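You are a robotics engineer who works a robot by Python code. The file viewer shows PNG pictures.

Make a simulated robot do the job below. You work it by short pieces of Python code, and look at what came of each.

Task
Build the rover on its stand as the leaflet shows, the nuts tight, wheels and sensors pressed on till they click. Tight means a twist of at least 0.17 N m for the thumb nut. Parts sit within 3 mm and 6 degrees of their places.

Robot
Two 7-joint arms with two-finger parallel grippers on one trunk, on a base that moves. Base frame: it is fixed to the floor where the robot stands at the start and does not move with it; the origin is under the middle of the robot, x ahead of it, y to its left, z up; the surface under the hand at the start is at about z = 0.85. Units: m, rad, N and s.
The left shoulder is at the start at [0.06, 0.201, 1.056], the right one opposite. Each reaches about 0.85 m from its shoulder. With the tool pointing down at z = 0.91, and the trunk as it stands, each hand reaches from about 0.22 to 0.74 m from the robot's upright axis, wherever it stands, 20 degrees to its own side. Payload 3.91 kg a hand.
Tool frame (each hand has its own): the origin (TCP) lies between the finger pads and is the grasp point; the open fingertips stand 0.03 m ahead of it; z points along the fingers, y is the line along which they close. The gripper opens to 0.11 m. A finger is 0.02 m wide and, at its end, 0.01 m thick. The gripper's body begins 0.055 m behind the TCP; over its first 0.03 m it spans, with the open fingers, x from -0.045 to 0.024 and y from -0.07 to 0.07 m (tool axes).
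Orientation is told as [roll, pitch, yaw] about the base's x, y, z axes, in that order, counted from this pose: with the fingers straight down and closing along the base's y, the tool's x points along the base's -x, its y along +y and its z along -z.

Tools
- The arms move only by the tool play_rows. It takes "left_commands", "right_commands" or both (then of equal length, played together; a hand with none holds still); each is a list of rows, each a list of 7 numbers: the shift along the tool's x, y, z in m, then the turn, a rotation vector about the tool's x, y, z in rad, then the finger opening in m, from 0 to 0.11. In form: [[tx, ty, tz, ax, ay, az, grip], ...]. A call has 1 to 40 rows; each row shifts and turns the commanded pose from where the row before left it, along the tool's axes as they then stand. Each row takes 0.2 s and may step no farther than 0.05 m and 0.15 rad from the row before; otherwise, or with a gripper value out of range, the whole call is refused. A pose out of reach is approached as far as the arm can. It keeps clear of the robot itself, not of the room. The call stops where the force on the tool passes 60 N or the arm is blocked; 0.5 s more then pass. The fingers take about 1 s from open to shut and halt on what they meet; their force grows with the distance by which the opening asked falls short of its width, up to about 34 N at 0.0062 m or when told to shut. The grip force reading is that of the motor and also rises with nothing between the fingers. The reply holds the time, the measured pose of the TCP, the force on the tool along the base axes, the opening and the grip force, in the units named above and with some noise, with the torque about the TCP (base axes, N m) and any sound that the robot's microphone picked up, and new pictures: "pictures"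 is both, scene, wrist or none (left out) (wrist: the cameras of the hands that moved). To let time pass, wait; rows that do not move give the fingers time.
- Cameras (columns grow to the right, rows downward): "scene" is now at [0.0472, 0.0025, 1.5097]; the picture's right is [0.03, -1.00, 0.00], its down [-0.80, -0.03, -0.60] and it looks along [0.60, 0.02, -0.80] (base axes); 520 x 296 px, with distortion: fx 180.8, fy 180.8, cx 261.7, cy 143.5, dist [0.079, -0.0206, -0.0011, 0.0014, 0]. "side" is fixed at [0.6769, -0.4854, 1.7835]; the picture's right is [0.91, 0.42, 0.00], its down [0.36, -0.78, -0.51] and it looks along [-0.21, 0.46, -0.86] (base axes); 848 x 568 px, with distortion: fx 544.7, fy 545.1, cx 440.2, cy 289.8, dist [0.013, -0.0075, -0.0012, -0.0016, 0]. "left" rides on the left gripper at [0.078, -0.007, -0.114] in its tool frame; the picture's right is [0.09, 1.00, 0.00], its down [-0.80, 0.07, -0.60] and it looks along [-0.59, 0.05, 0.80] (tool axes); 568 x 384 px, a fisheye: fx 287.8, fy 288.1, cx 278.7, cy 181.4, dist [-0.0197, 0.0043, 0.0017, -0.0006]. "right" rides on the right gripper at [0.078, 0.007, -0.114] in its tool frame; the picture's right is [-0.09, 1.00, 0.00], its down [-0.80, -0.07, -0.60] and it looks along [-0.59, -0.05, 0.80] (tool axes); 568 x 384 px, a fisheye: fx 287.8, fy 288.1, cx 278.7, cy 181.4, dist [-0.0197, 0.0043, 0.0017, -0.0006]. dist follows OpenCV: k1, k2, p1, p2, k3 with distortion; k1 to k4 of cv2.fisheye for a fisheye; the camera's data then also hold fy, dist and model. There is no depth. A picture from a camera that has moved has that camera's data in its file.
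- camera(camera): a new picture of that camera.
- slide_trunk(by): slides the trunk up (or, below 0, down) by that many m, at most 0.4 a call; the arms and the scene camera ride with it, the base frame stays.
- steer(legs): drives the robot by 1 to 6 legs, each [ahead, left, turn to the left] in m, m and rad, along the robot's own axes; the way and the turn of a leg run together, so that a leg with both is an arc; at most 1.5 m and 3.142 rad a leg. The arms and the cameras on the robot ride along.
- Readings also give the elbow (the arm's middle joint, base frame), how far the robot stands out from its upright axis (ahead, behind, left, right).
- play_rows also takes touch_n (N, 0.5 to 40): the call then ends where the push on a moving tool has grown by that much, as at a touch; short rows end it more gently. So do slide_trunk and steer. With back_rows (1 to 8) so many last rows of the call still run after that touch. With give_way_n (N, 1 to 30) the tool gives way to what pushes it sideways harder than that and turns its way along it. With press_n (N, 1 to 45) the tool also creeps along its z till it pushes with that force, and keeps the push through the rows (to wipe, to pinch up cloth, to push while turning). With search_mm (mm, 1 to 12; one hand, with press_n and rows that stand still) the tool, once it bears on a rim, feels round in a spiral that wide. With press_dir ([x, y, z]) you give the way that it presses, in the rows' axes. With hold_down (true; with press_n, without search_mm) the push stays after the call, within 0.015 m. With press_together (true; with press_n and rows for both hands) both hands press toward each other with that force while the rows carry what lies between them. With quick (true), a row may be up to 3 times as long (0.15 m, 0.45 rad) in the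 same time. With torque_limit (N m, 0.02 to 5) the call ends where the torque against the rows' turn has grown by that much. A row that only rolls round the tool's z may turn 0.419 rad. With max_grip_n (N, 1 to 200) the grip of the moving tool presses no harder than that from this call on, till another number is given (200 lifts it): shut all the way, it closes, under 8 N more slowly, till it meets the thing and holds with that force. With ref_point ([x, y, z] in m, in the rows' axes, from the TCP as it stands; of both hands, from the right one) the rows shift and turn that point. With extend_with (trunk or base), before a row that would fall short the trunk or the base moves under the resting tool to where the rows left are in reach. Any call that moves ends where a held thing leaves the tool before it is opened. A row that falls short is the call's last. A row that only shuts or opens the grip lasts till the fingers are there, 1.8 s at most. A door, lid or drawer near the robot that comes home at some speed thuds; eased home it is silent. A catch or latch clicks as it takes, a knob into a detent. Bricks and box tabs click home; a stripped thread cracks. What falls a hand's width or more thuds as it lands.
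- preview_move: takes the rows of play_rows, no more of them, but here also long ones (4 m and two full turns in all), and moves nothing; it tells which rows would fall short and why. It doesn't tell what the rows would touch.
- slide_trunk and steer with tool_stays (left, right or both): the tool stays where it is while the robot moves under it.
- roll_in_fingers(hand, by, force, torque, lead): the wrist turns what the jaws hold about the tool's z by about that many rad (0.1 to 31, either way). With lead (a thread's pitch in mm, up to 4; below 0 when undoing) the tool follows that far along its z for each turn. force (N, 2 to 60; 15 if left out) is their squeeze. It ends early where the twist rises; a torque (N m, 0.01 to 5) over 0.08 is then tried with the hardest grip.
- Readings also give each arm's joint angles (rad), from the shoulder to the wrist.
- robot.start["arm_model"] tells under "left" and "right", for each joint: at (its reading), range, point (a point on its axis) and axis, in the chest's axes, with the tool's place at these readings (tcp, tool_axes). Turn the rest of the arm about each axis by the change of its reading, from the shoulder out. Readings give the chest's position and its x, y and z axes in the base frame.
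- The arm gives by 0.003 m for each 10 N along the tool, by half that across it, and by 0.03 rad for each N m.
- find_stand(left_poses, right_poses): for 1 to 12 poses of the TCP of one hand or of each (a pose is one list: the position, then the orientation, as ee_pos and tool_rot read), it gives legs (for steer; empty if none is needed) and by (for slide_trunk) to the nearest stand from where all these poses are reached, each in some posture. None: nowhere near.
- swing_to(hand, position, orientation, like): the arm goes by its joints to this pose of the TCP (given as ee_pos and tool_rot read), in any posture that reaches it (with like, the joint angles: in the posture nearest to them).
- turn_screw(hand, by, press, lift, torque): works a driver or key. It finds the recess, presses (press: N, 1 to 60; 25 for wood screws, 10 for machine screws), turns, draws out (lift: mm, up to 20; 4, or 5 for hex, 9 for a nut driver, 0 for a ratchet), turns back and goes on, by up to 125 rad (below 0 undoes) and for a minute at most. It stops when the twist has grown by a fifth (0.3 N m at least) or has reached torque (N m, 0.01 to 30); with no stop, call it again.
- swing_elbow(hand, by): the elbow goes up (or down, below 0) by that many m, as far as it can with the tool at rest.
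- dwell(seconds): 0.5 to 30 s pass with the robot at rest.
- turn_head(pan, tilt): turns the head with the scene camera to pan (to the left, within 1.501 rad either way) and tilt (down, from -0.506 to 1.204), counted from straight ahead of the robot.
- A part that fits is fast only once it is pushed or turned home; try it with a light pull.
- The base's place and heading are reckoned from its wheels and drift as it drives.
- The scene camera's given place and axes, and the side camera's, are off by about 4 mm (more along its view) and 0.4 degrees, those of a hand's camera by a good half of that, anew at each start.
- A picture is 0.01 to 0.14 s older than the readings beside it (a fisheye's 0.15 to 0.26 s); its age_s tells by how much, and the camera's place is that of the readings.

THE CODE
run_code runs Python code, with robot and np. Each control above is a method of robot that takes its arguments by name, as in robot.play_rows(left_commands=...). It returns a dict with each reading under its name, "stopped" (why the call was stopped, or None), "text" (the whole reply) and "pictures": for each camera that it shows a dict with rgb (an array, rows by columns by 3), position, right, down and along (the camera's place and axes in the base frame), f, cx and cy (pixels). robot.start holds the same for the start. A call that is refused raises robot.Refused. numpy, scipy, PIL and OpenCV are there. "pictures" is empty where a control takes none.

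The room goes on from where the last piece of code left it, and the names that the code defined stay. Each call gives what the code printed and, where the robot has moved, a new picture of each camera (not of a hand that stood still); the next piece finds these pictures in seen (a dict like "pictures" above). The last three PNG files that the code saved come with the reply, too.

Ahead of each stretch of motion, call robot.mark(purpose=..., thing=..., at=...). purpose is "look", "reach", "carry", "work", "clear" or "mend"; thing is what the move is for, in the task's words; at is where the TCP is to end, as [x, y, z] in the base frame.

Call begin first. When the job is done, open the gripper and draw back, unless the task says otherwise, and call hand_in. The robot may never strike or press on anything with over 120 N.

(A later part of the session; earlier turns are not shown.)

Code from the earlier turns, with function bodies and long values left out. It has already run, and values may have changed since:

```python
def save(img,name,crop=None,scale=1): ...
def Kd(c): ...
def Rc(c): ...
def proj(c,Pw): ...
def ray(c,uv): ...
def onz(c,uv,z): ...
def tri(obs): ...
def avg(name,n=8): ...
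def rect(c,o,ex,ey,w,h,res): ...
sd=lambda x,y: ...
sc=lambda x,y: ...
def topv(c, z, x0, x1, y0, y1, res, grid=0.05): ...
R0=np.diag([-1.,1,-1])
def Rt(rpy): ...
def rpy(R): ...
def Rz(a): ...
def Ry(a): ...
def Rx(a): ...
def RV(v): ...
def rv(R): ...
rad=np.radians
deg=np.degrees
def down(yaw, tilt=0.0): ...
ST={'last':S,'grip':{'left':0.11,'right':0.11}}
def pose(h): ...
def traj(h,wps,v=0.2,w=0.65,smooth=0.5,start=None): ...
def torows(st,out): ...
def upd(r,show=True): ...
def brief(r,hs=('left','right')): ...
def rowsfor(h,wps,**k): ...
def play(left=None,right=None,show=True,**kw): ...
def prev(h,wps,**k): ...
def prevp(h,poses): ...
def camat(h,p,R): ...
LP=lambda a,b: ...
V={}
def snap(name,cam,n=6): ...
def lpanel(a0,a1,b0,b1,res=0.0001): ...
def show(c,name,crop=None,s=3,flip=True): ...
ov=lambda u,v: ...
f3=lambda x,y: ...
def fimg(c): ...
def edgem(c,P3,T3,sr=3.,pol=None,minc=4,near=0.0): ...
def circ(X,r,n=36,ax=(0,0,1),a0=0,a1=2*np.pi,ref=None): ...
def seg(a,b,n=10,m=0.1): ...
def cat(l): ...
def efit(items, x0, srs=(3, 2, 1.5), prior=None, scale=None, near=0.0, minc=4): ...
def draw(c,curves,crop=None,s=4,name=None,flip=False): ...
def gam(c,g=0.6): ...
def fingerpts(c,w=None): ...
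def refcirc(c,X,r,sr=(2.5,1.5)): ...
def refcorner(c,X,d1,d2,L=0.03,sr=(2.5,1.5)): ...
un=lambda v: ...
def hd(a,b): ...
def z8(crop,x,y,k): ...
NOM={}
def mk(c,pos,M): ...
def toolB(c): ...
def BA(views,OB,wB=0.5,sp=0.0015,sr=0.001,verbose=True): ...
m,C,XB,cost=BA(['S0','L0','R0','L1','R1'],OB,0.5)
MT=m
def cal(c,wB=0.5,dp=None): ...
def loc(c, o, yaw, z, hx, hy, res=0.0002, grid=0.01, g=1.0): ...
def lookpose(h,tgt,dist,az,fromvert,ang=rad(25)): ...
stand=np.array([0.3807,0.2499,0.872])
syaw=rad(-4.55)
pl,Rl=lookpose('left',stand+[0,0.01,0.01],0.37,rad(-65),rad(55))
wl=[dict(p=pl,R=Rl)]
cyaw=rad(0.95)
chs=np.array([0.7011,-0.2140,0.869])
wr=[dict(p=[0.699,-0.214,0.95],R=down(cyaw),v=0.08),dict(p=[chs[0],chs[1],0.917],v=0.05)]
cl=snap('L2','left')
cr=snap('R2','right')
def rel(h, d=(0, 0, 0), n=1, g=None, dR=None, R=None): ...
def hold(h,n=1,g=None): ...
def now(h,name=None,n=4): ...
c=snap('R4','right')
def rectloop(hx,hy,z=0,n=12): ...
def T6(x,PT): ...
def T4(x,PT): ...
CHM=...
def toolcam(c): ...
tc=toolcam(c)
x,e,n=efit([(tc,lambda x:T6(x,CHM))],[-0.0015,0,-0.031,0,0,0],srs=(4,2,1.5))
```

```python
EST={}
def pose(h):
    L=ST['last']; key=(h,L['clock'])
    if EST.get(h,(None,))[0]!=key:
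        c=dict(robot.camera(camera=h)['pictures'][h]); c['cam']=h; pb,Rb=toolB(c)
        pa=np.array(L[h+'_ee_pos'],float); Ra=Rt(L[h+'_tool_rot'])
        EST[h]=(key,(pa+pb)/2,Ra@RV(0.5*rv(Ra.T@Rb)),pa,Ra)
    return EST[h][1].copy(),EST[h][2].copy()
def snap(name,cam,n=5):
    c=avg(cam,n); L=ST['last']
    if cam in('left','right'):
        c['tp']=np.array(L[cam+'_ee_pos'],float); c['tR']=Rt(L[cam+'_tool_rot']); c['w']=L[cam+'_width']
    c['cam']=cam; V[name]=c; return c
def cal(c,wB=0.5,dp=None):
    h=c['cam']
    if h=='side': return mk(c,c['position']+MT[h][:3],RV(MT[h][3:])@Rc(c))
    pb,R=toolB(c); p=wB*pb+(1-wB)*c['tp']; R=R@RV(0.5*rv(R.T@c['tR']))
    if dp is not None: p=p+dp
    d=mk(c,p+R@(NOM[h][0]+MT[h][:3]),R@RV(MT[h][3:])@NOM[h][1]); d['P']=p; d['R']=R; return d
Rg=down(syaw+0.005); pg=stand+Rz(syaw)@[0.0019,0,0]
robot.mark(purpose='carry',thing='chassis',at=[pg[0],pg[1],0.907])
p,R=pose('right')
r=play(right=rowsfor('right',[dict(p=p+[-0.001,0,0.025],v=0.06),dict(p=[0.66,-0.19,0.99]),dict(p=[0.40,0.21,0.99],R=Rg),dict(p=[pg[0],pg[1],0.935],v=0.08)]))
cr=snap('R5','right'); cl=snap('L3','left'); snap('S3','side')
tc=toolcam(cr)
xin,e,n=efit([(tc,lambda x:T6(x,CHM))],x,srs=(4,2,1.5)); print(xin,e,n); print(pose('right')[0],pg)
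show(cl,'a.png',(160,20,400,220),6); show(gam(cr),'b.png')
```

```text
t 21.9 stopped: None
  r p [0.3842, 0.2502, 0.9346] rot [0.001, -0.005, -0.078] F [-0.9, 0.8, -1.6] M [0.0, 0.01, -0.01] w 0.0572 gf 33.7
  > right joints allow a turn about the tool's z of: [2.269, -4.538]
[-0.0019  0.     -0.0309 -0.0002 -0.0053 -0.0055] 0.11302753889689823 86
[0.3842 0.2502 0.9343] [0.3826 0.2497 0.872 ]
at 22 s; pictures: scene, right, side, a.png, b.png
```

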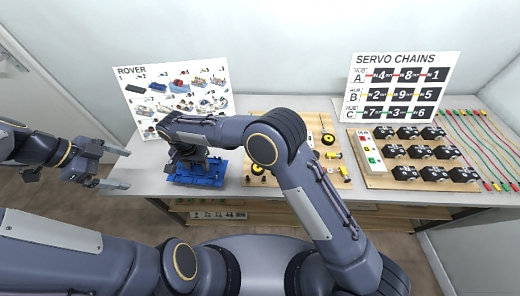

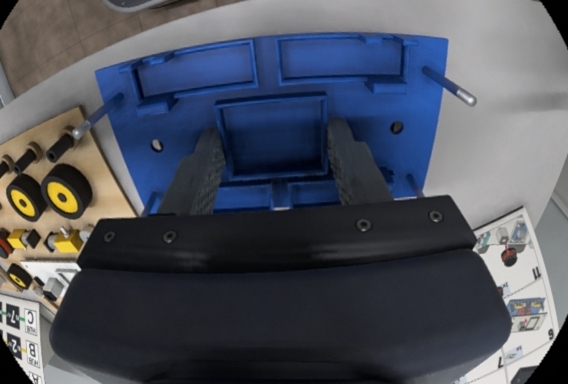

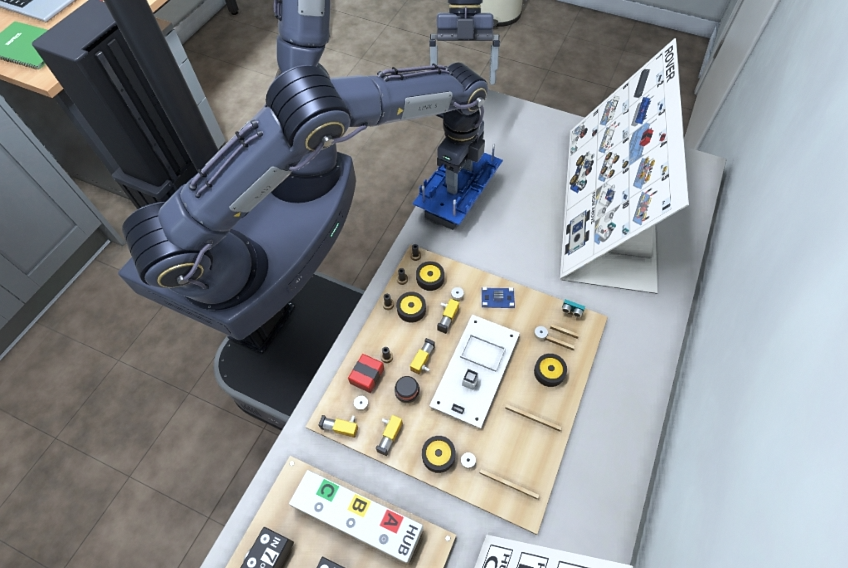

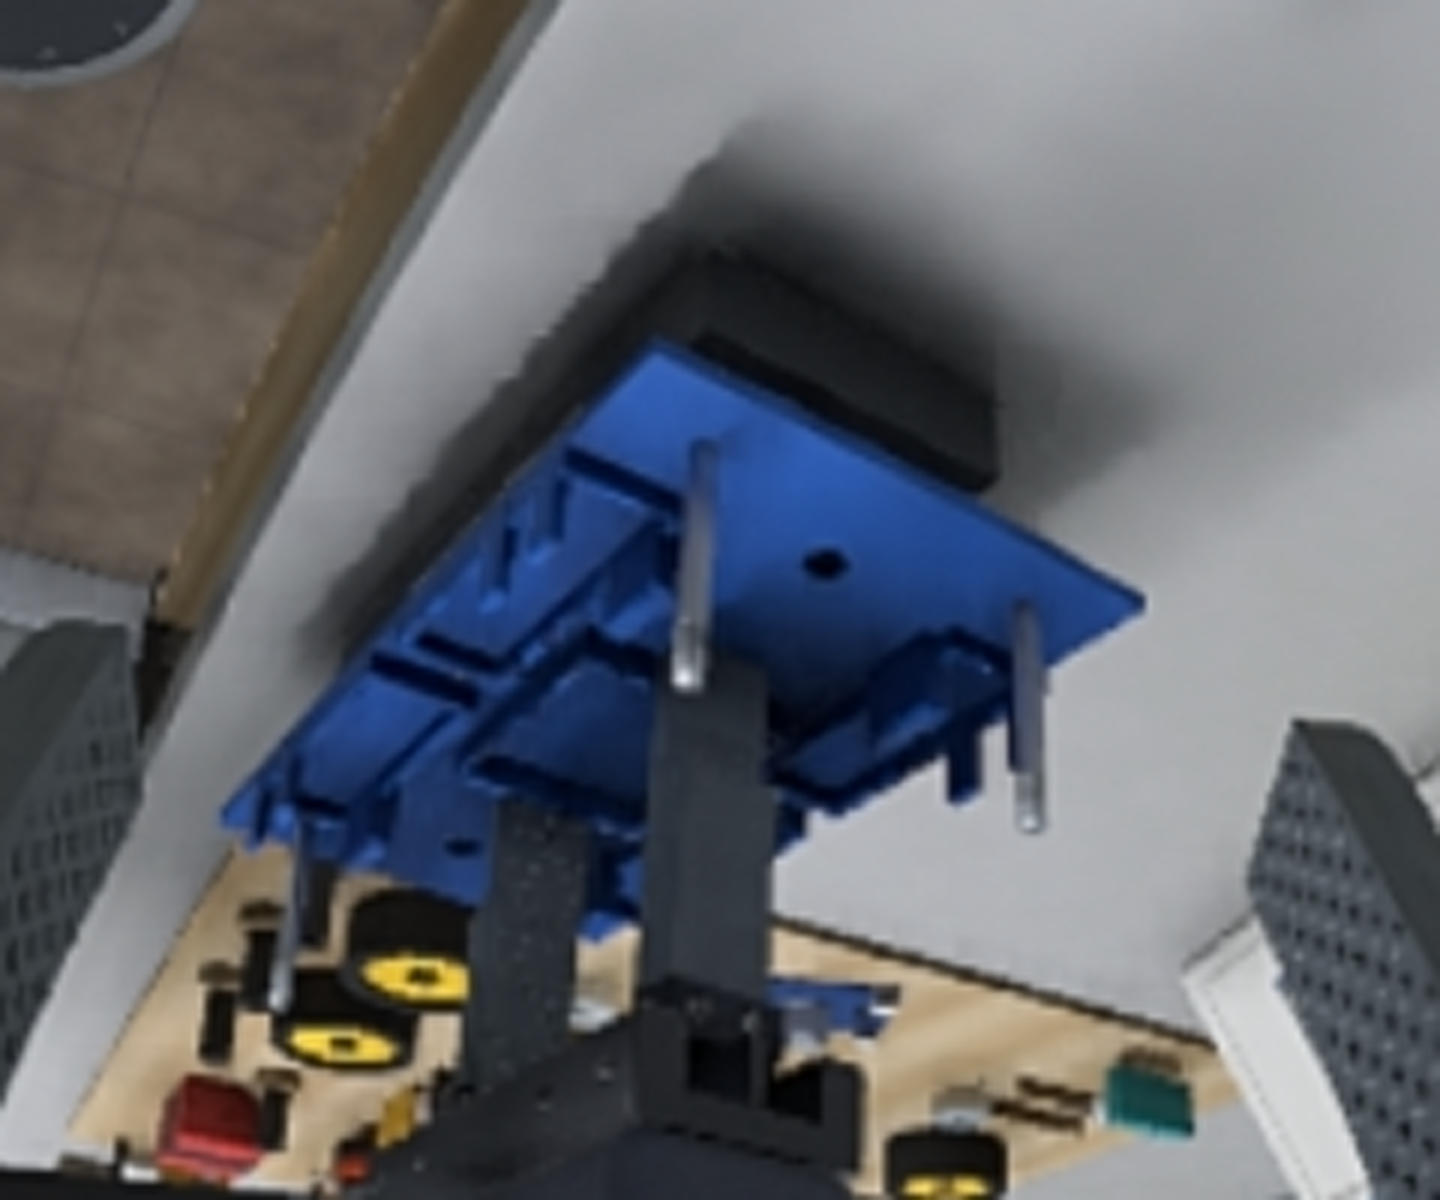

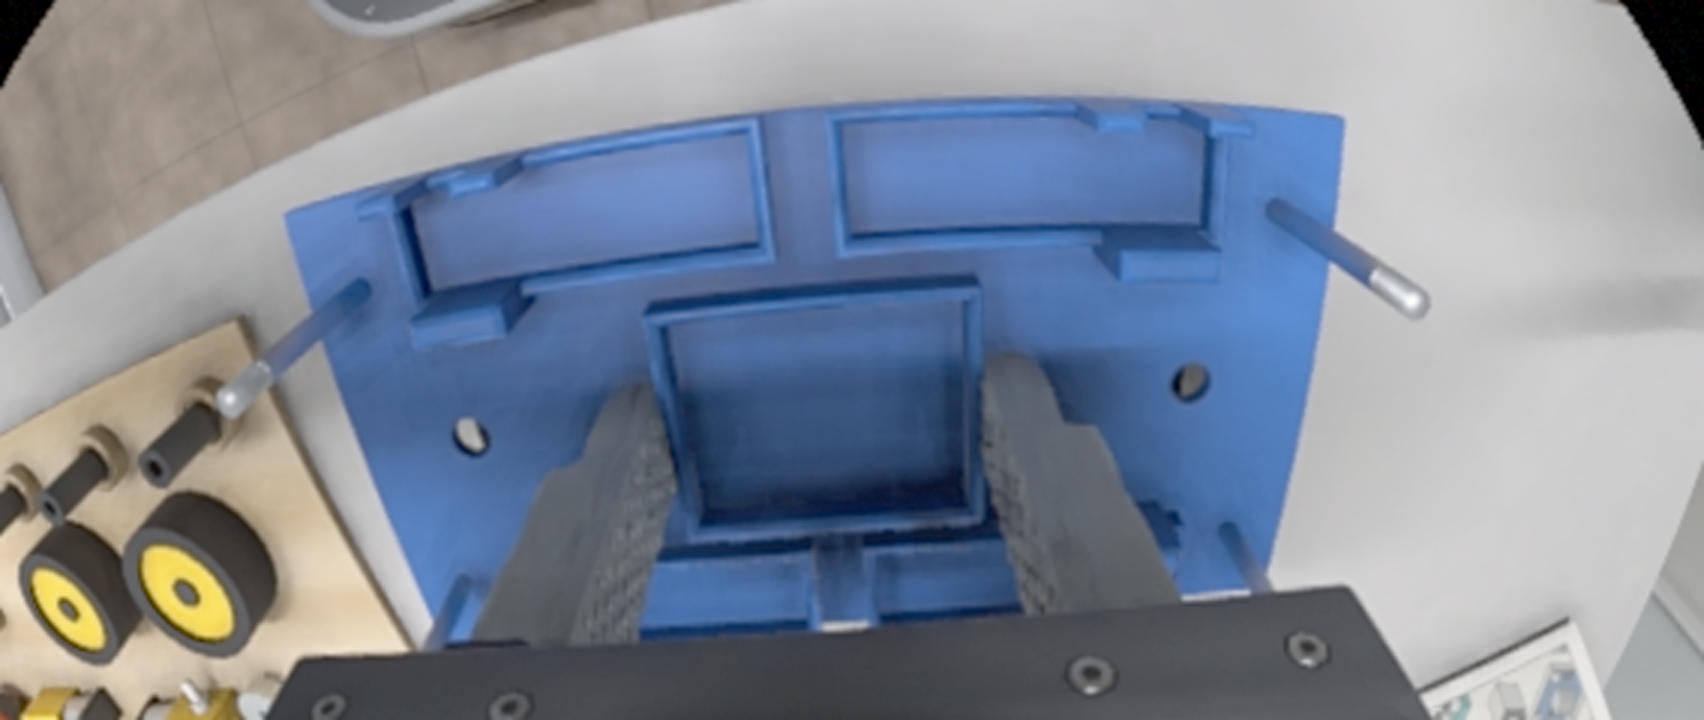

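```python
def shiftcam(c,d): return mk(c,c['position']+d,Rc(c))
STM=cat(rectloop(0.035,0.085,0,16))
cS0=cal(V['S0']); cL2=cal(V['L2']); cL3=cal(V['L3']); cS3=cal(V['S3']); cL1=cal(V['L1'])
print('left cam moved',V['L3']['position']-V['L2']['position'],rv(Rc(V['L3'])@Rc(V['L2']).T))
xs={}
for n,c in(('S0',cS0),('L1',cL1),('L2',cL2),('L0',cal(V['L0']))):
    xs[n],e,k=efit([(c,lambda x:T4(x,STM))],[*stand,syaw],srs=(2,1.5,1),prior=[.01,.01,.0001,.1]); print(n,xs[n],deg(xs[n][3]),e,k)
def pinm(y,r=0.0035,h=0.0125): return circ([0,y,h],r,12)
draw(cL2,[T4(xs['L2'],STM),T4(xs['L2'],cat([circ([0,y,z],0.0035,12) for y in(-.072,.072) for z in(0,0.014)]))],(200,50,350,170),10,'a.png')
CHL=cat([seg([0.055,0.1,0],[0.055,0.07,0],8),seg([-0.055,0.1,0],[0.055,0.1,0],20),circ([0,0.072,0],0.0043,16),circ([0,-0.072,0],0.0043,12),seg([-0.055,-0.1,0],[-0.02,-0.1,0],6)])
CHS=cat([seg([0.055,-0.1,0],[0.055,0.1,0],20),seg([-0.055,-0.1,0],[0.055,-0.1,0],20),circ([0,-0.072,0],0.0043,12),seg([-0.055,-0.1,0],[-0.055,-0.075,0],6),seg([0.02,0.1,0],[0.055,0.1,0],6)])
p,R=pose('right'); x0=np.r_[p+R@R0@xin[:3],rv(R@R0@RV(xin[3:]))]; print('by hand',x0)
xl,e,k=efit([(shiftcam(cL3,stand-xs['L2'][:3]),lambda x:T6(x,CHL))],x0,srs=(3,2,1),prior=[.01,.01,.0005,.003,.003,.1]); print('left',xl,e,k)
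xsd,e,k=efit([(cS3,lambda x:T6(x,CHS))],x0,srs=(2,1.5,1),prior=[.01,.01,.0005,.003,.003,.1]); print('side',xsd,e,k)
draw(gam(shiftcam(cL3,stand-xs['L2'][:3])),[T6(xl,CHL),T4([*stand,syaw],STM)],(180,40,370,190),8,'b.png')
draw(gam(cS3),[T6(xsd,CHS),T4([*stand,syaw],STM)],(400,140,520,240),10,'c.png')
```

```text
left cam moved [ 0.      0.0004 -0.0002] [-0.0007 -0.0001  0.0008]
S0 [ 0.3806  0.2501  0.872  -0.081 ] -4.6420002740347615 0.04349141260161036 62
L1 [ 0.381   0.2501  0.873  -0.0838] -4.801410809153677 0.2570010883940687 64
L2 [ 0.3809  0.2482  0.8744 -0.0832] -4.764268170102465 0.0640493947896791 62
L0 [ 0.3799  0.2493  0.872  -0.0814] -4.663905159918467 0.2616068393200952 64
by hand [ 0.3824  0.2504  0.9033  0.0006 -0.0113 -0.0837]
left [ 0.3798  0.2526  0.9025 -0.     -0.0098 -0.0799] 0.12303681397243618 51
side [ 0.3827  0.2483  0.9034  0.012  -0.0112 -0.0922] 0.1627729820011378 59
at 22 s; pictures: a.png, b.png, c.png
```

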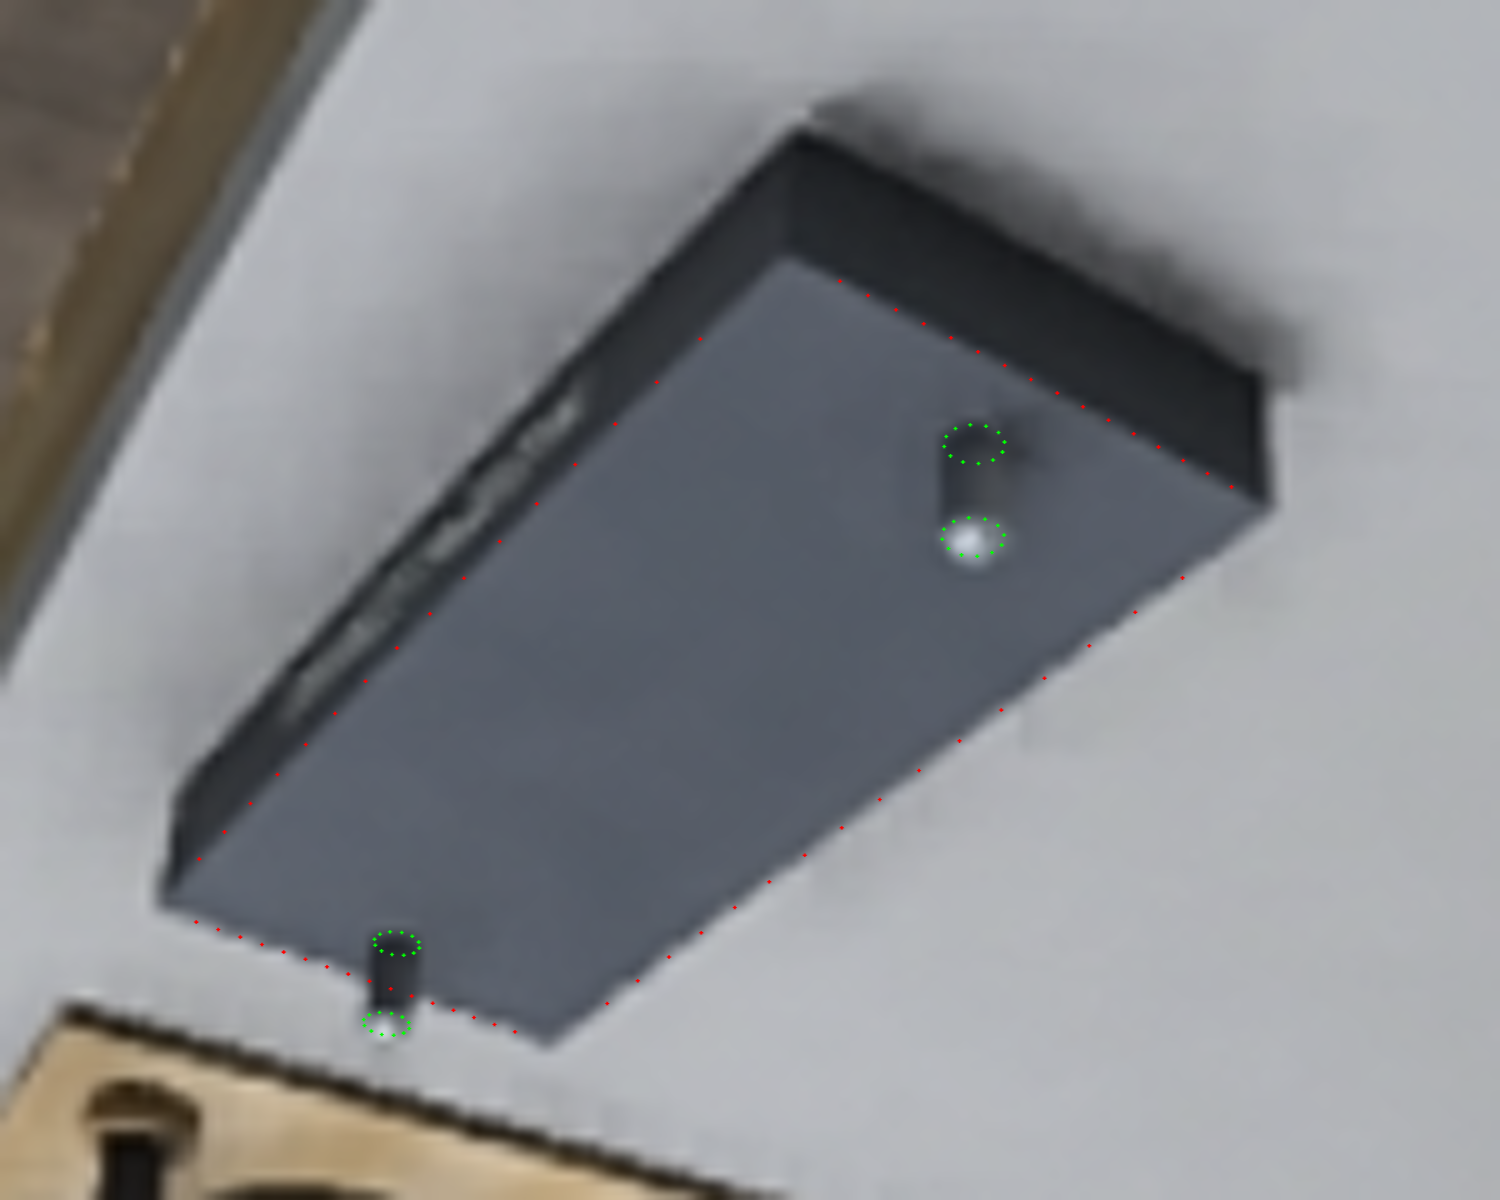

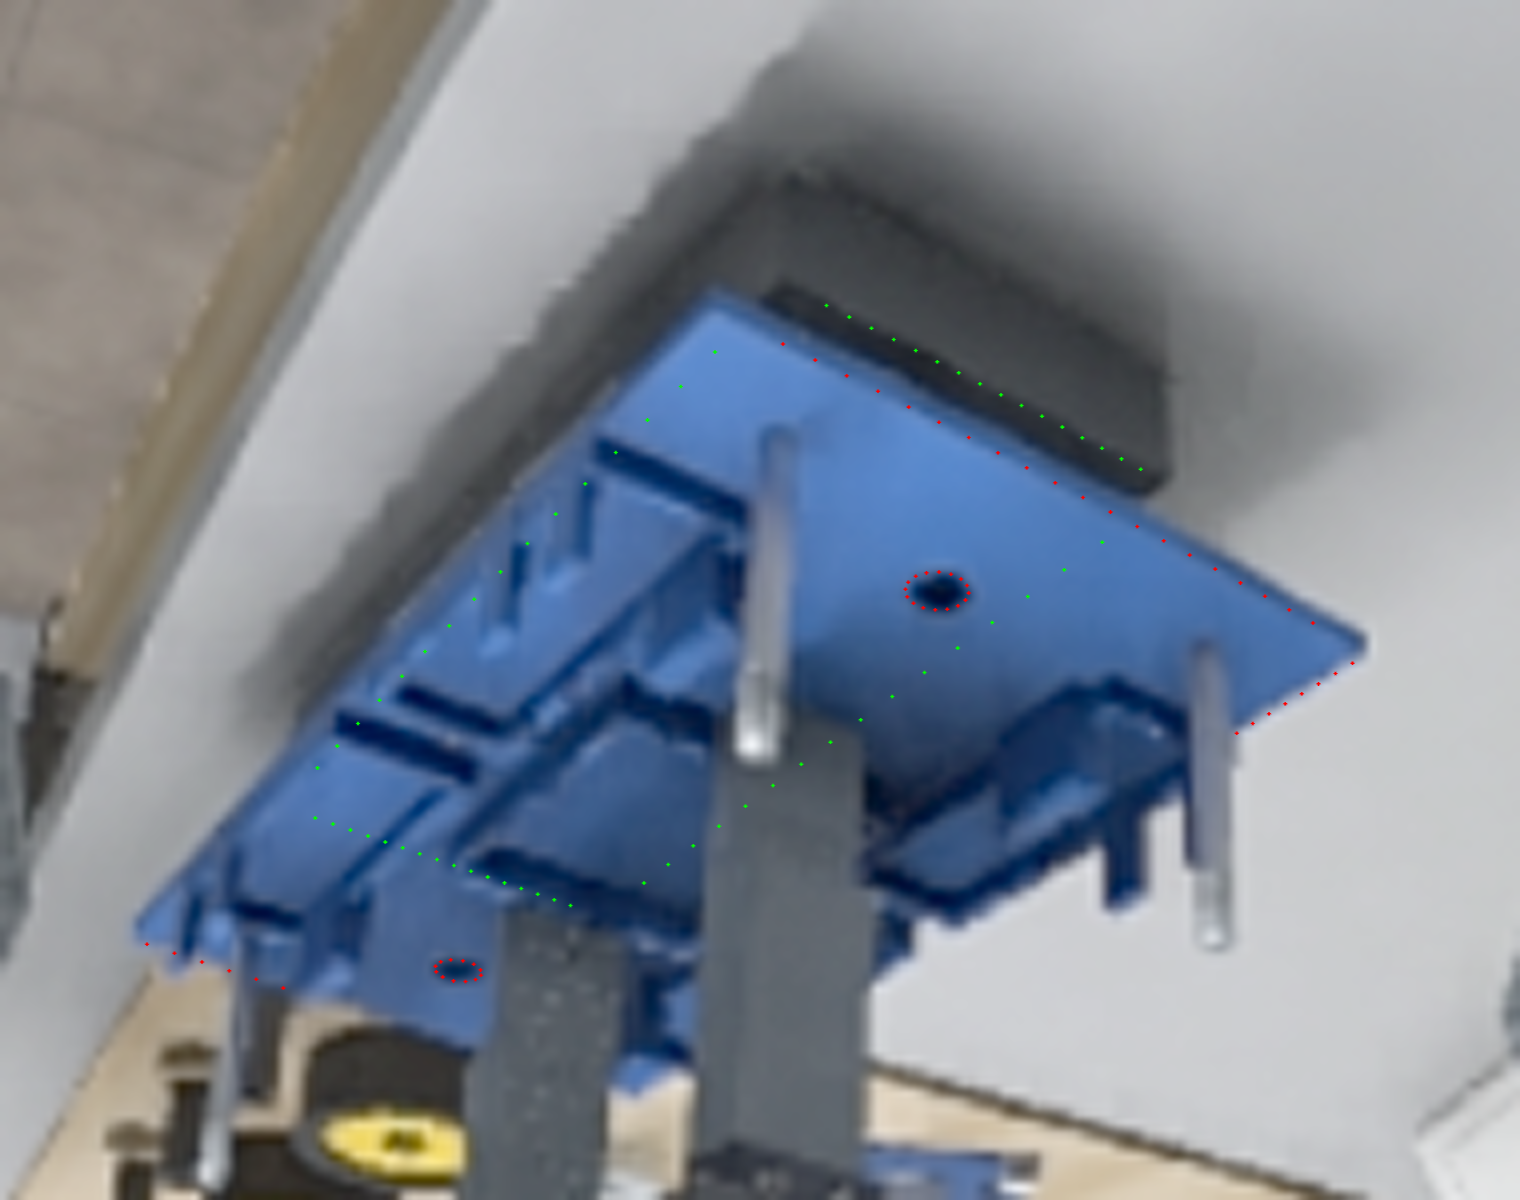

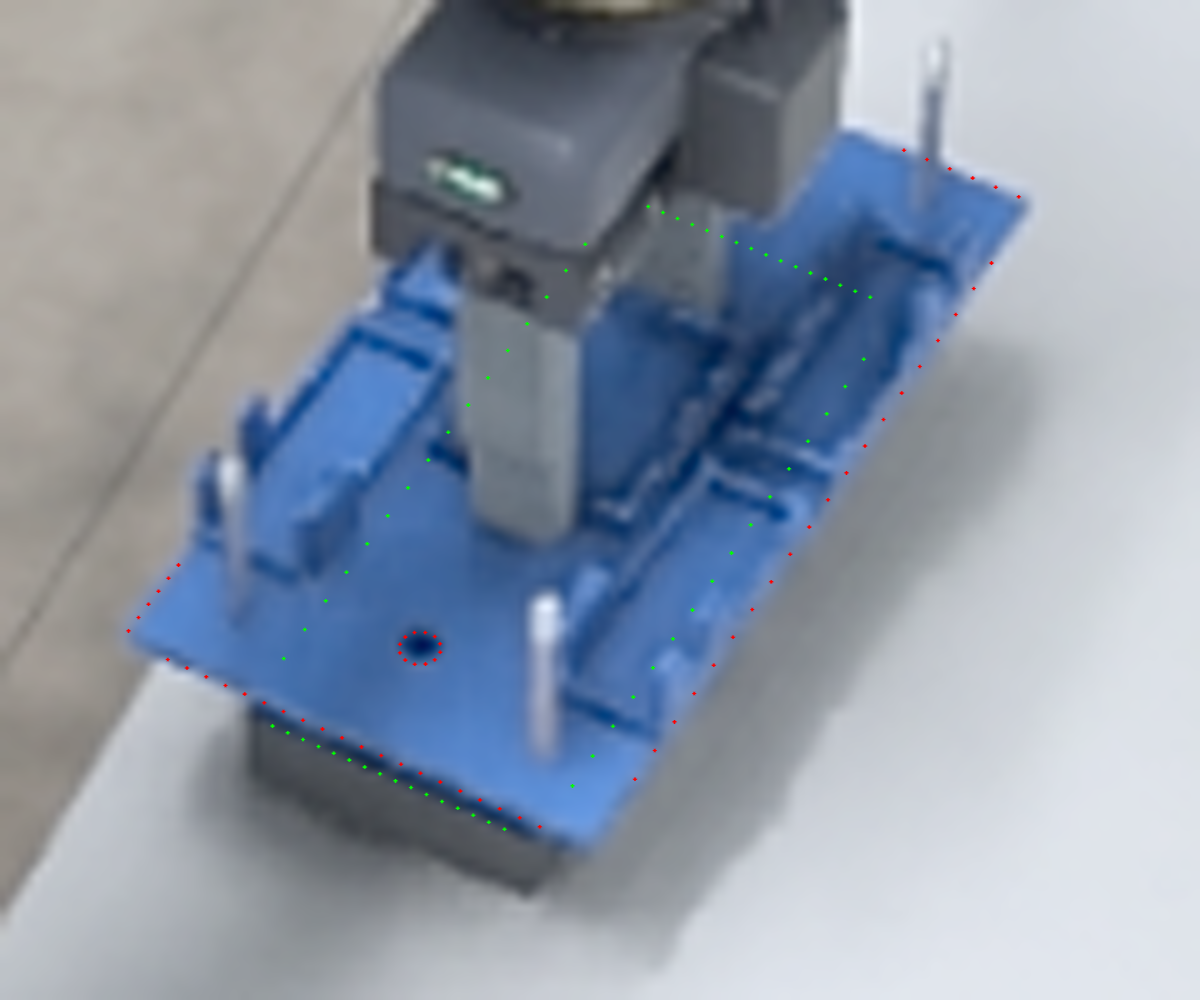

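```python
def boxsil(c,x,hx,hy,z0,z1,n=12,sides=(0,1,2,3)):
    # silhouette edges of a thin box (local), for a camera c; x: pose
    R=RV(x[3:6]) if len(x)>4 else Rz(x[3]); cl=R.T@(c['position']-np.array(x[:3]))
    k=[[hx,hy],[hx,-hy],[-hx,-hy],[-hx,hy]]; face=[cl[0]>hx,cl[1]<-hy,cl[0]<-hx,cl[1]>hy]
    return [seg(k[i]+[z0 if face[i] else z1],k[(i+1)%4]+[z0 if face[i] else z1],n) for i in sides]
stand=np.array([0.3806,0.2499,0.872]); syaw=rad(-4.7)
cl=shiftcam(cL3,stand-xs['L2'][:3])
for th in(0.003,0.004):
    CHL=cat([seg([0.055,0.1,0],[0.055,0.07,0],8),seg([-0.055,0.1,-th],[0.055,0.1,-th],20),seg([-0.055,0.1,-th],[-0.055,-0.1,-th],24),circ([0,0.072,0],0.004,16),circ([0,-0.072,0],0.004,12),seg([-0.055,-0.1,0],[-0.02,-0.1,0],6)])
    CHS=cat([seg([0.055,-0.1,-th],[0.055,0.1,-th],20),seg([-0.055,-0.1,-th],[0.055,-0.1,-th],20),circ([0,-0.072,0],0.004,12),seg([-0.055,-0.1,0],[-0.055,-0.075,0],6),seg([0.02,0.1,0],[0.055,0.1,0],6)])
    xj,e,k=efit([(cl,lambda x:T6(x,CHL)),(cS3,lambda x:T6(x,CHS))],x0,srs=(2.5,1.5,1),prior=[.01,.01,.01,.003,.003,.1]); print(th,xj,e,k)
# right camera against the map
cR5=cal(V['R5'])
MAPR=cat([circ(XB['w1'],0.0202,24),circ(XB['w2'],0.0202,24),circ(XB['sp1'],0.003,8),circ(XB['sp2'],0.003,8)])
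d,e,k=efit([(cR5,lambda x:(MAPR[0]-x,MAPR[1]))],[0,0,0],srs=(3,2,1),prior=[.003,.003,.001]); print('right hand offset by map',d,e,k)
draw(gam(cl),[T6(xj,CHL)],(180,40,370,190),8,'b.png')
draw(gam(cS3),[T6(xj,CHS)],(400,140,520,240),10,'c.png')
```

```text
0.003 [ 0.3808  0.2511  0.9009 -0.0024 -0.0128 -0.0816] 0.2090403827596171 139
0.004 [ 0.3807  0.2512  0.9014 -0.0006 -0.0114 -0.0785] 0.15951474850989567 142
right hand offset by map [-0.0029  0.0045  0.002 ] 0.44743933335223657 59
at 22 s; pictures: b.png, c.png
```

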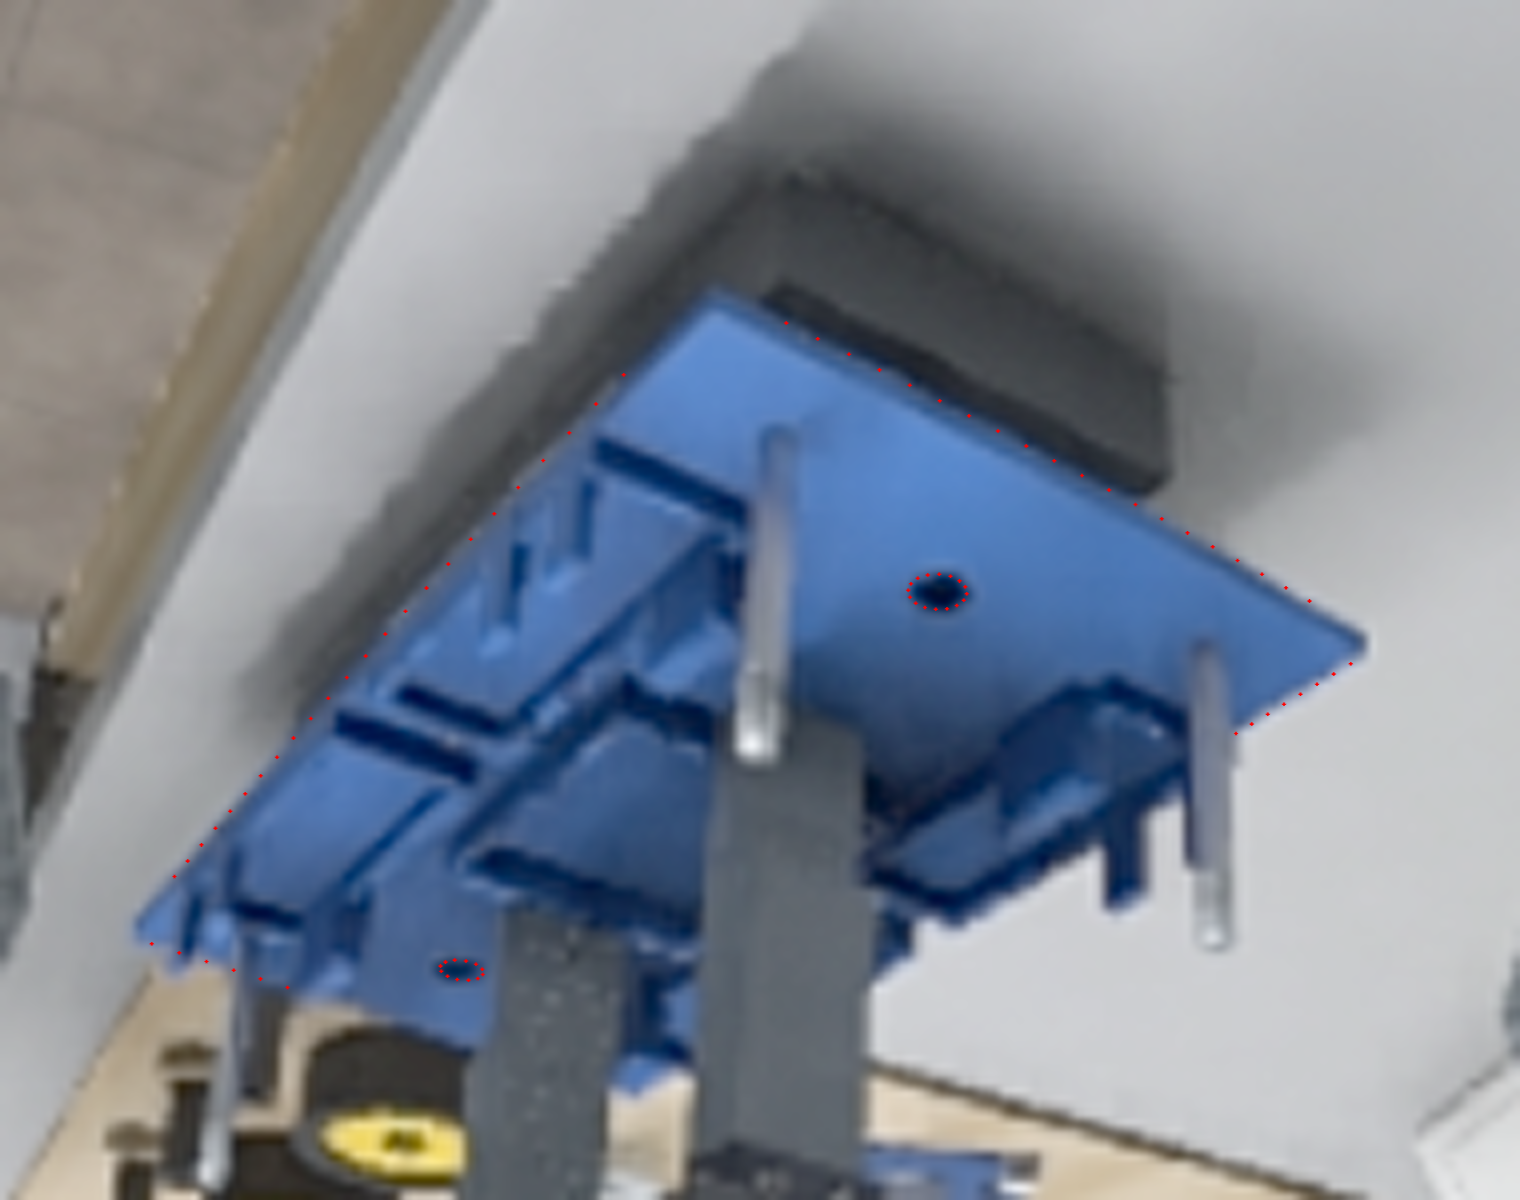

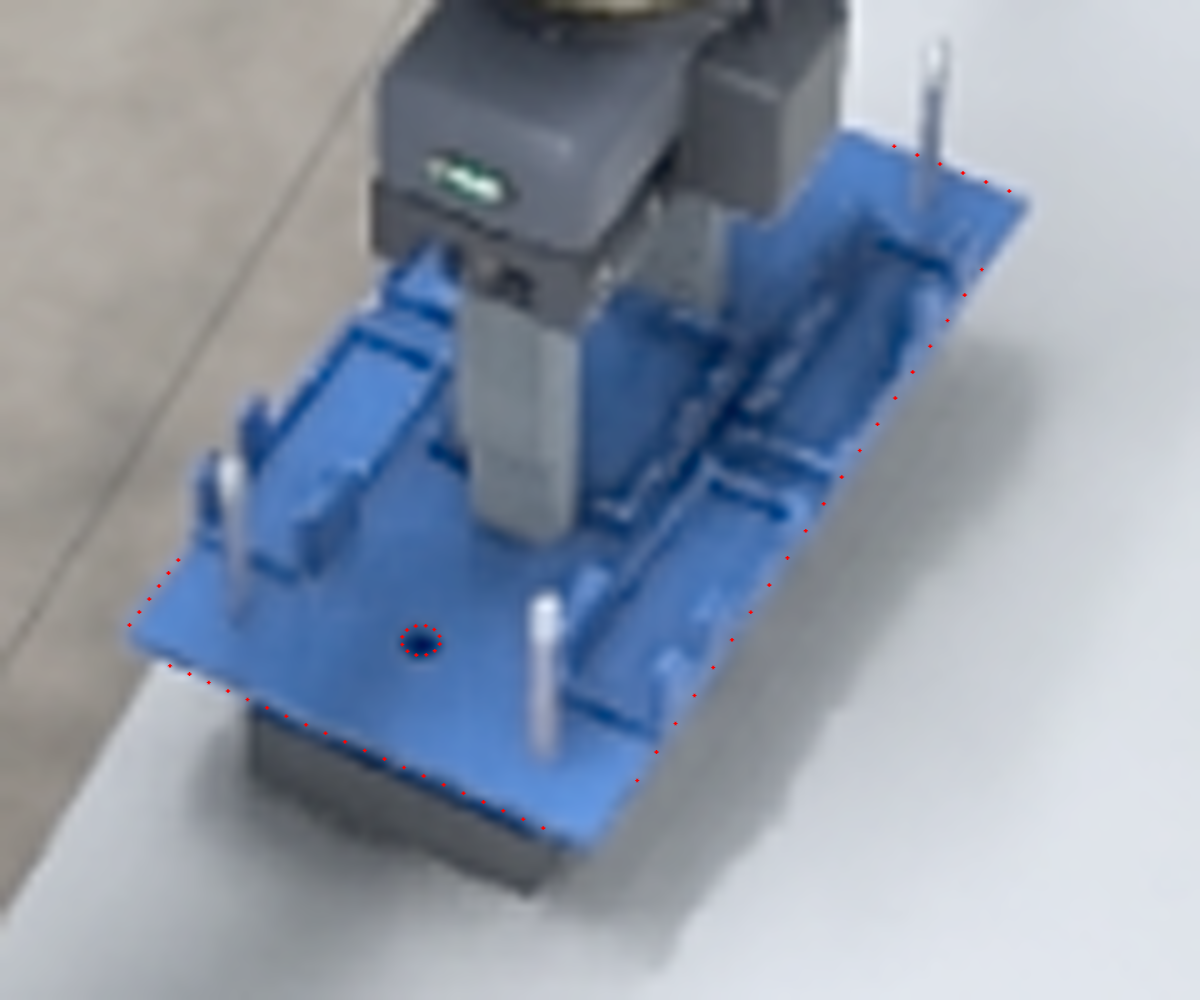

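```python
R=pose('right')[1]
r=play(right=rel('right',(-0.0002,-0.0008,-0.006),2,dR=(0,0.005,-0.001))+rel('right',(0,0,-0.023),8),touch_n=8)
print(pose('right')[0])
cr=snap('R6','right'); cl=snap('L4','left'); snap('S4','side')
show(gam(cl),'a.png',(160,20,400,220),5); show(gam(cr),'b.png')
```

```text
t 24.9 stopped: stopped in row 10 (right hand): the force on the tool changed by as much as was asked; the commanded pose now lies on the row's line, as far along as the tool got
  r p [0.3829, 0.251, 0.9093] rot [-0.001, 0.002, -0.077] F [0.4, 0.9, -0.8] M [-0.14, 0.0, 0.13] w 0.0572 gf 33.7
  > right joints allow a turn about the tool's z of: [2.269, -4.538]
  > stopped in row 10 (right hand): the force on the tool changed by as much as was asked; the commanded pose now lies on the row's line, as far along as the tool got
[0.383  0.2505 0.9087]
at 25 s; pictures: scene, right, side, a.png, b.png
```

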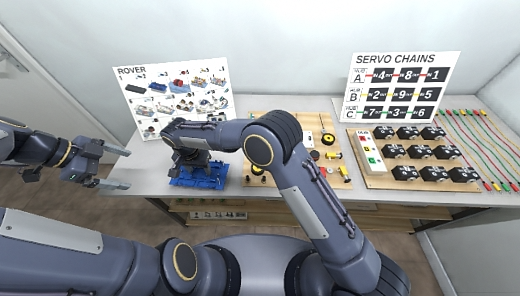

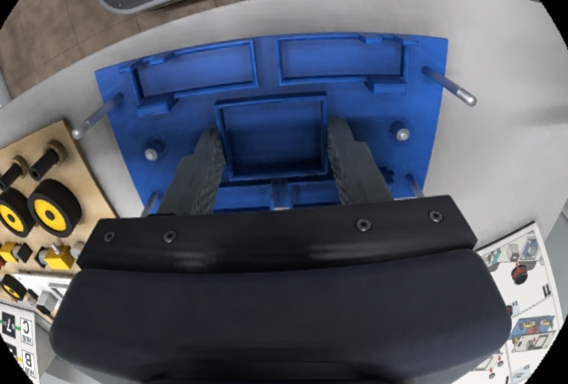

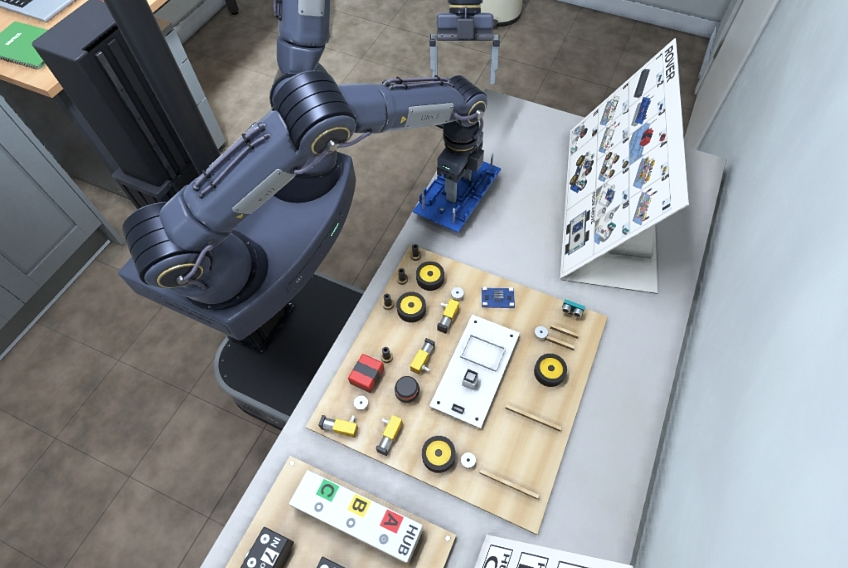

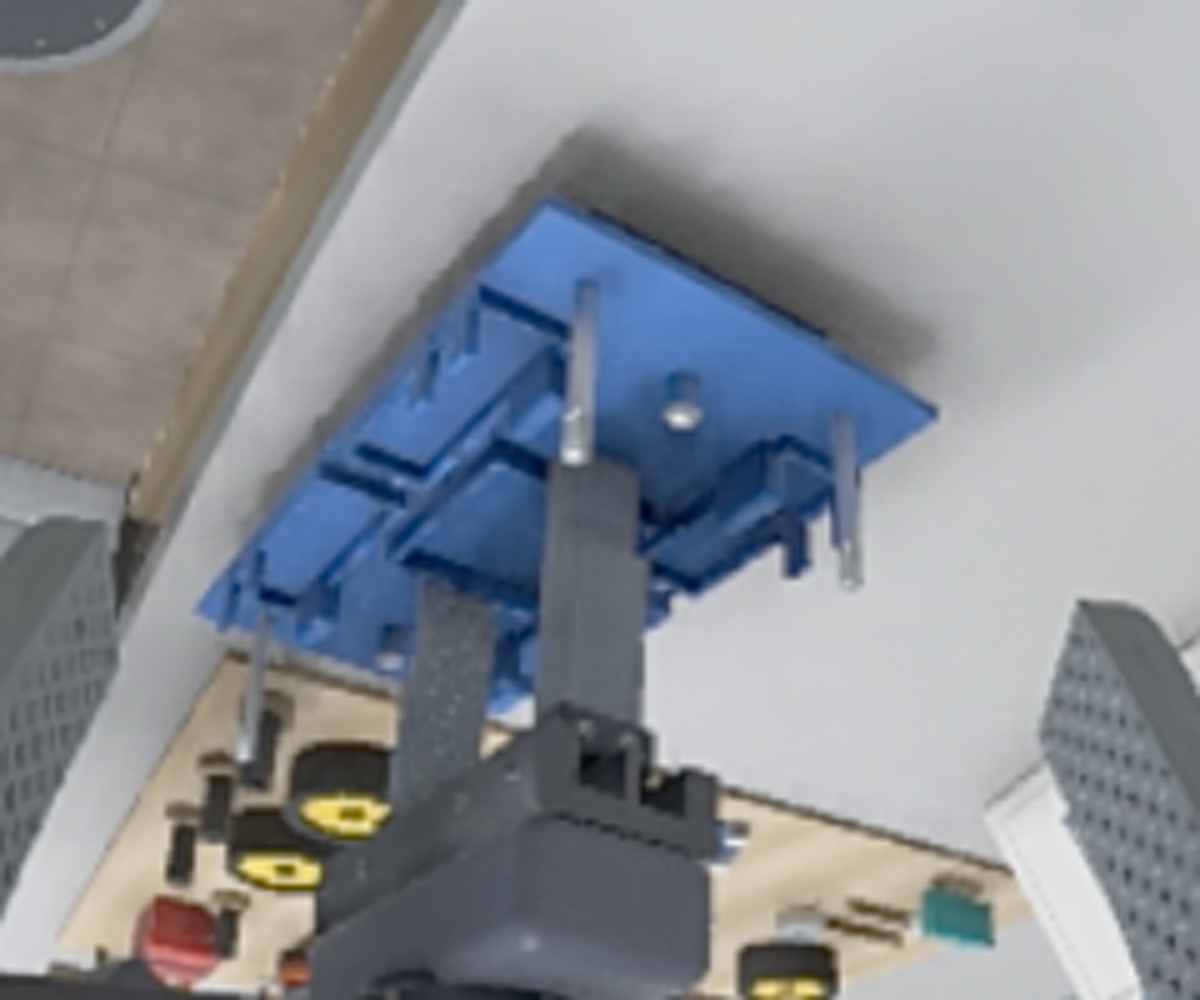

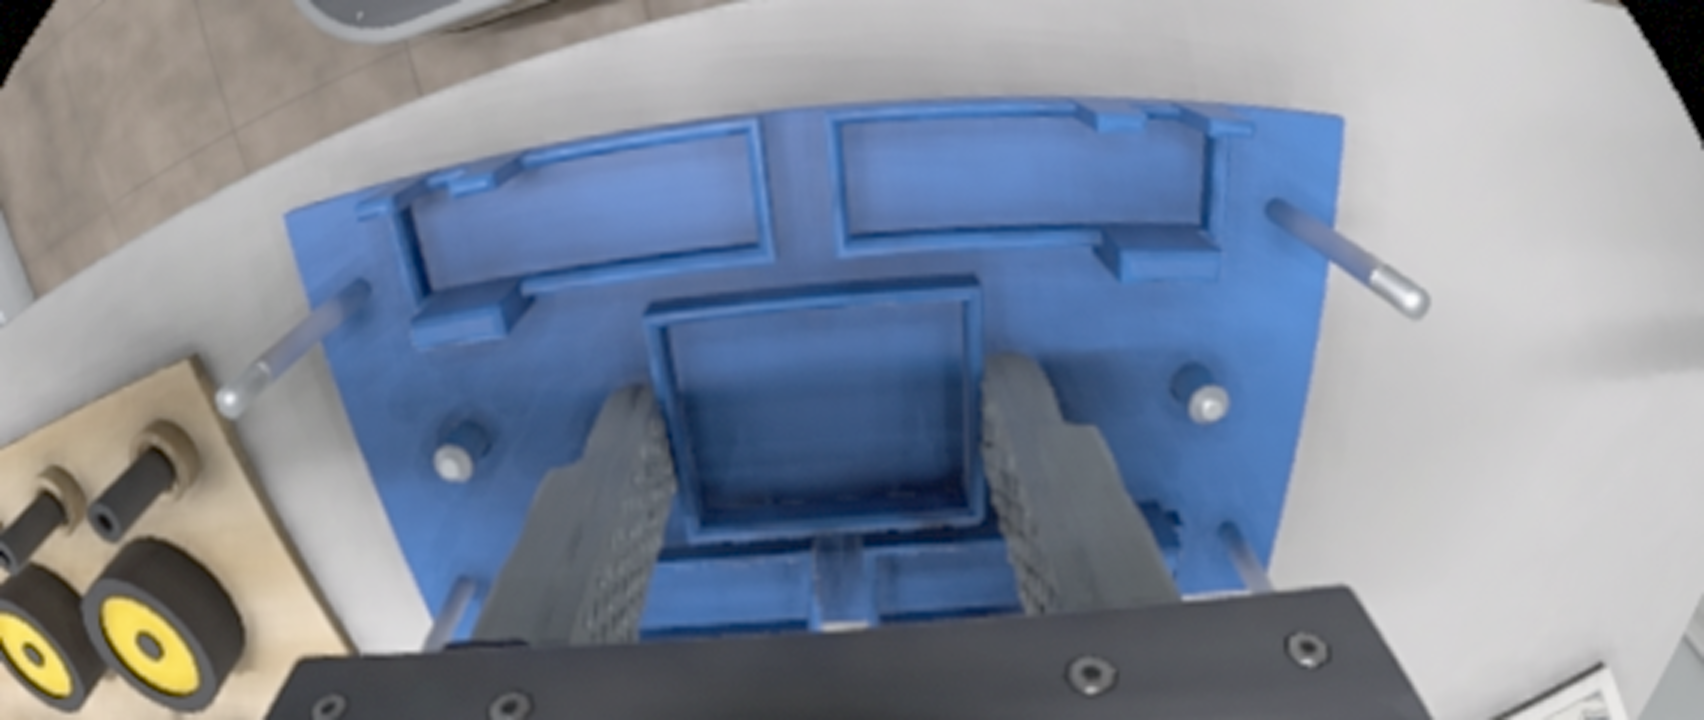

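```python
def boxedges(c,x,lo,hi,n=8,which='sil',m=0.12):
    R=RV(x[3:6]) if len(x)>4 else Rz(x[3]); cl=R.T@(c['position']-np.array(x[:3])); b=np.array([lo,hi],float); out=[]
    vis=lambda ax,s:(cl[ax]>hi[ax]) if s else (cl[ax]<lo[ax])
    for ax in range(3):
        a1,a2=[i for i in range(3) if i!=ax]
        for s1 in(0,1):
            for s2 in(0,1):
                k=int(vis(a1,s1))+int(vis(a2,s2))
                if k==1 or (k==2 and which=='all'): out.append((ax,a1,a2,s1,s2))
    return out
def boxpts(E,lo,hi,n=8,m=0.12):
    b=np.array([lo,hi],float); l=[]
    for ax,a1,a2,s1,s2 in E:
        p=np.zeros(3);q=np.zeros(3); p[a1]=q[a1]=b[s1,a1]; p[a2]=q[a2]=b[s2,a2]; p[ax]=b[0,ax];q[ax]=b[1,ax]; l.append(seg(p,q,n,m))
    return cat(l)
def fitbox(cams,x0,d0,srs=(3,2,1.5),pz=0.002,pd=0.005):
    # x0: top centre x,y,z,yaw ; d0: sizes
    f=lambda x:([-x[4]/2,-x[5]/2,-x[6]],[x[4]/2,x[5]/2,0])
    X=np.r_[x0,d0]; items=[]
    for c in cams:
        E=boxedges(c,x0,*f(X),which='all'); items.append((c,(lambda E:lambda x:T4(x,boxpts(E,*f(x))))(E)))
    x,e,n=efit(items,X,srs=srs,prior=[.01,.01,pz,.2,pd,pd,pd]); return x,e,n,items
def tile(ims,w=1600):
    rows=[];cur=[];W=0
    for im in ims:
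        if W+im.shape[1]>w and cur: rows.append(cur);cur=[];W=0
        cur.append(im);W+=im.shape[1]
    rows.append(cur); out=[]
    for r_ in rows:
        h=max(i.shape[0] for i in r_); a=np.hstack([np.pad(i,((0,h-i.shape[0]),(0,0),(0,0))) for i in r_]); out.append(a)
    W=max(a.shape[1] for a in out); return np.vstack([np.pad(a,((0,0),(0,W-a.shape[1]),(0,0))) for a in out])
xb,e,n,it=fitbox([C['S0'],C['L0'],C['R0']],[0.402,-0.207,0.88,0.015],[0.041,0.052,0.025],pz=0.01); print('battery',xb,e,n)
save(tile([draw(c,[f(xb)],None,6) for c,f in it]),'a.png')
MOT={'A':[0.485,-0.022,0.877,0.01],'B':[0.478,-0.147,0.877,0.0],'C':[0.491,-0.277,0.877,0.01],'D':[0.415,-0.310,0.877,rad(-83)]}
ims=[];MX={}
for k,x0 in MOT.items():
    x,e,n,it=fitbox([C['S0'],C['L0'],C['R0']],x0,[0.019,0.037,0.022],pz=0.005); print(k,x,deg(x[3]),e,n); MX[k]=x
    for c,f in it:
        uv=proj(c,x[:3]).astype(int); ims.append(draw(c,[f(x)],(uv[0]-32,uv[1]-25,uv[0]+32,uv[1]+25),6))
save(tile(ims,1200),'b.png')
```

```text
battery [ 0.403  -0.2046  0.8857 -0.0187  0.0417  0.052   0.0289] 0.16434407963606085 182
A [ 0.4869 -0.0248  0.8774  0.0168  0.0181  0.0367  0.022 ] 0.9623294756326011 0.2067238889906946 175
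B [ 0.4783 -0.1443  0.8778 -0.0323  0.0188  0.0368  0.0226] -1.8518735542698583 0.14149878250140574 169
C [ 0.4905 -0.2732  0.8778  0.0097  0.0182  0.0368  0.0218] 0.5535618967262396 0.17516622445262675 173
D [ 0.4174 -0.3058  0.8775 -1.3701  0.0185  0.0372  0.0213] -78.50314984508711 0.1737467957891921 195
Traceback (most recent call last):
  File "code21", line 40, in <module>
    uv=proj(c,x[:3]).astype(int); ims.append(draw(c,[f(x)],(uv[0]-32,uv[1]-25,uv[0]+32,uv[1]+25),6))
                                             ~~~~^^^^^^^^^^^^^^^^^^^^^^^^^^^^^^^^^^^^^^^^^^^^^^^^^^
  File "code10", line 45, in draw
    im=cv2.resize(c['rgb'][y0:y1,x0:x1],None,fx=s,fy=s,interpolation=cv2.INTER_CUBIC).copy()
       ~~~~~~~~~~^^^^^^^^^^^^^^^^^^^^^^^^^^^^^^^^^^^^^^^^^^^^^^^^^^^^^^^^^^^^^^^^^^^^
cv2.error: OpenCV(4.12.0) /io/opencv/modules/imgproc/src/resize.cpp:4208: error: (-215:Assertion failed) !ssize.empty() in function 'resize'
at 25 s; pictures: a.png
```

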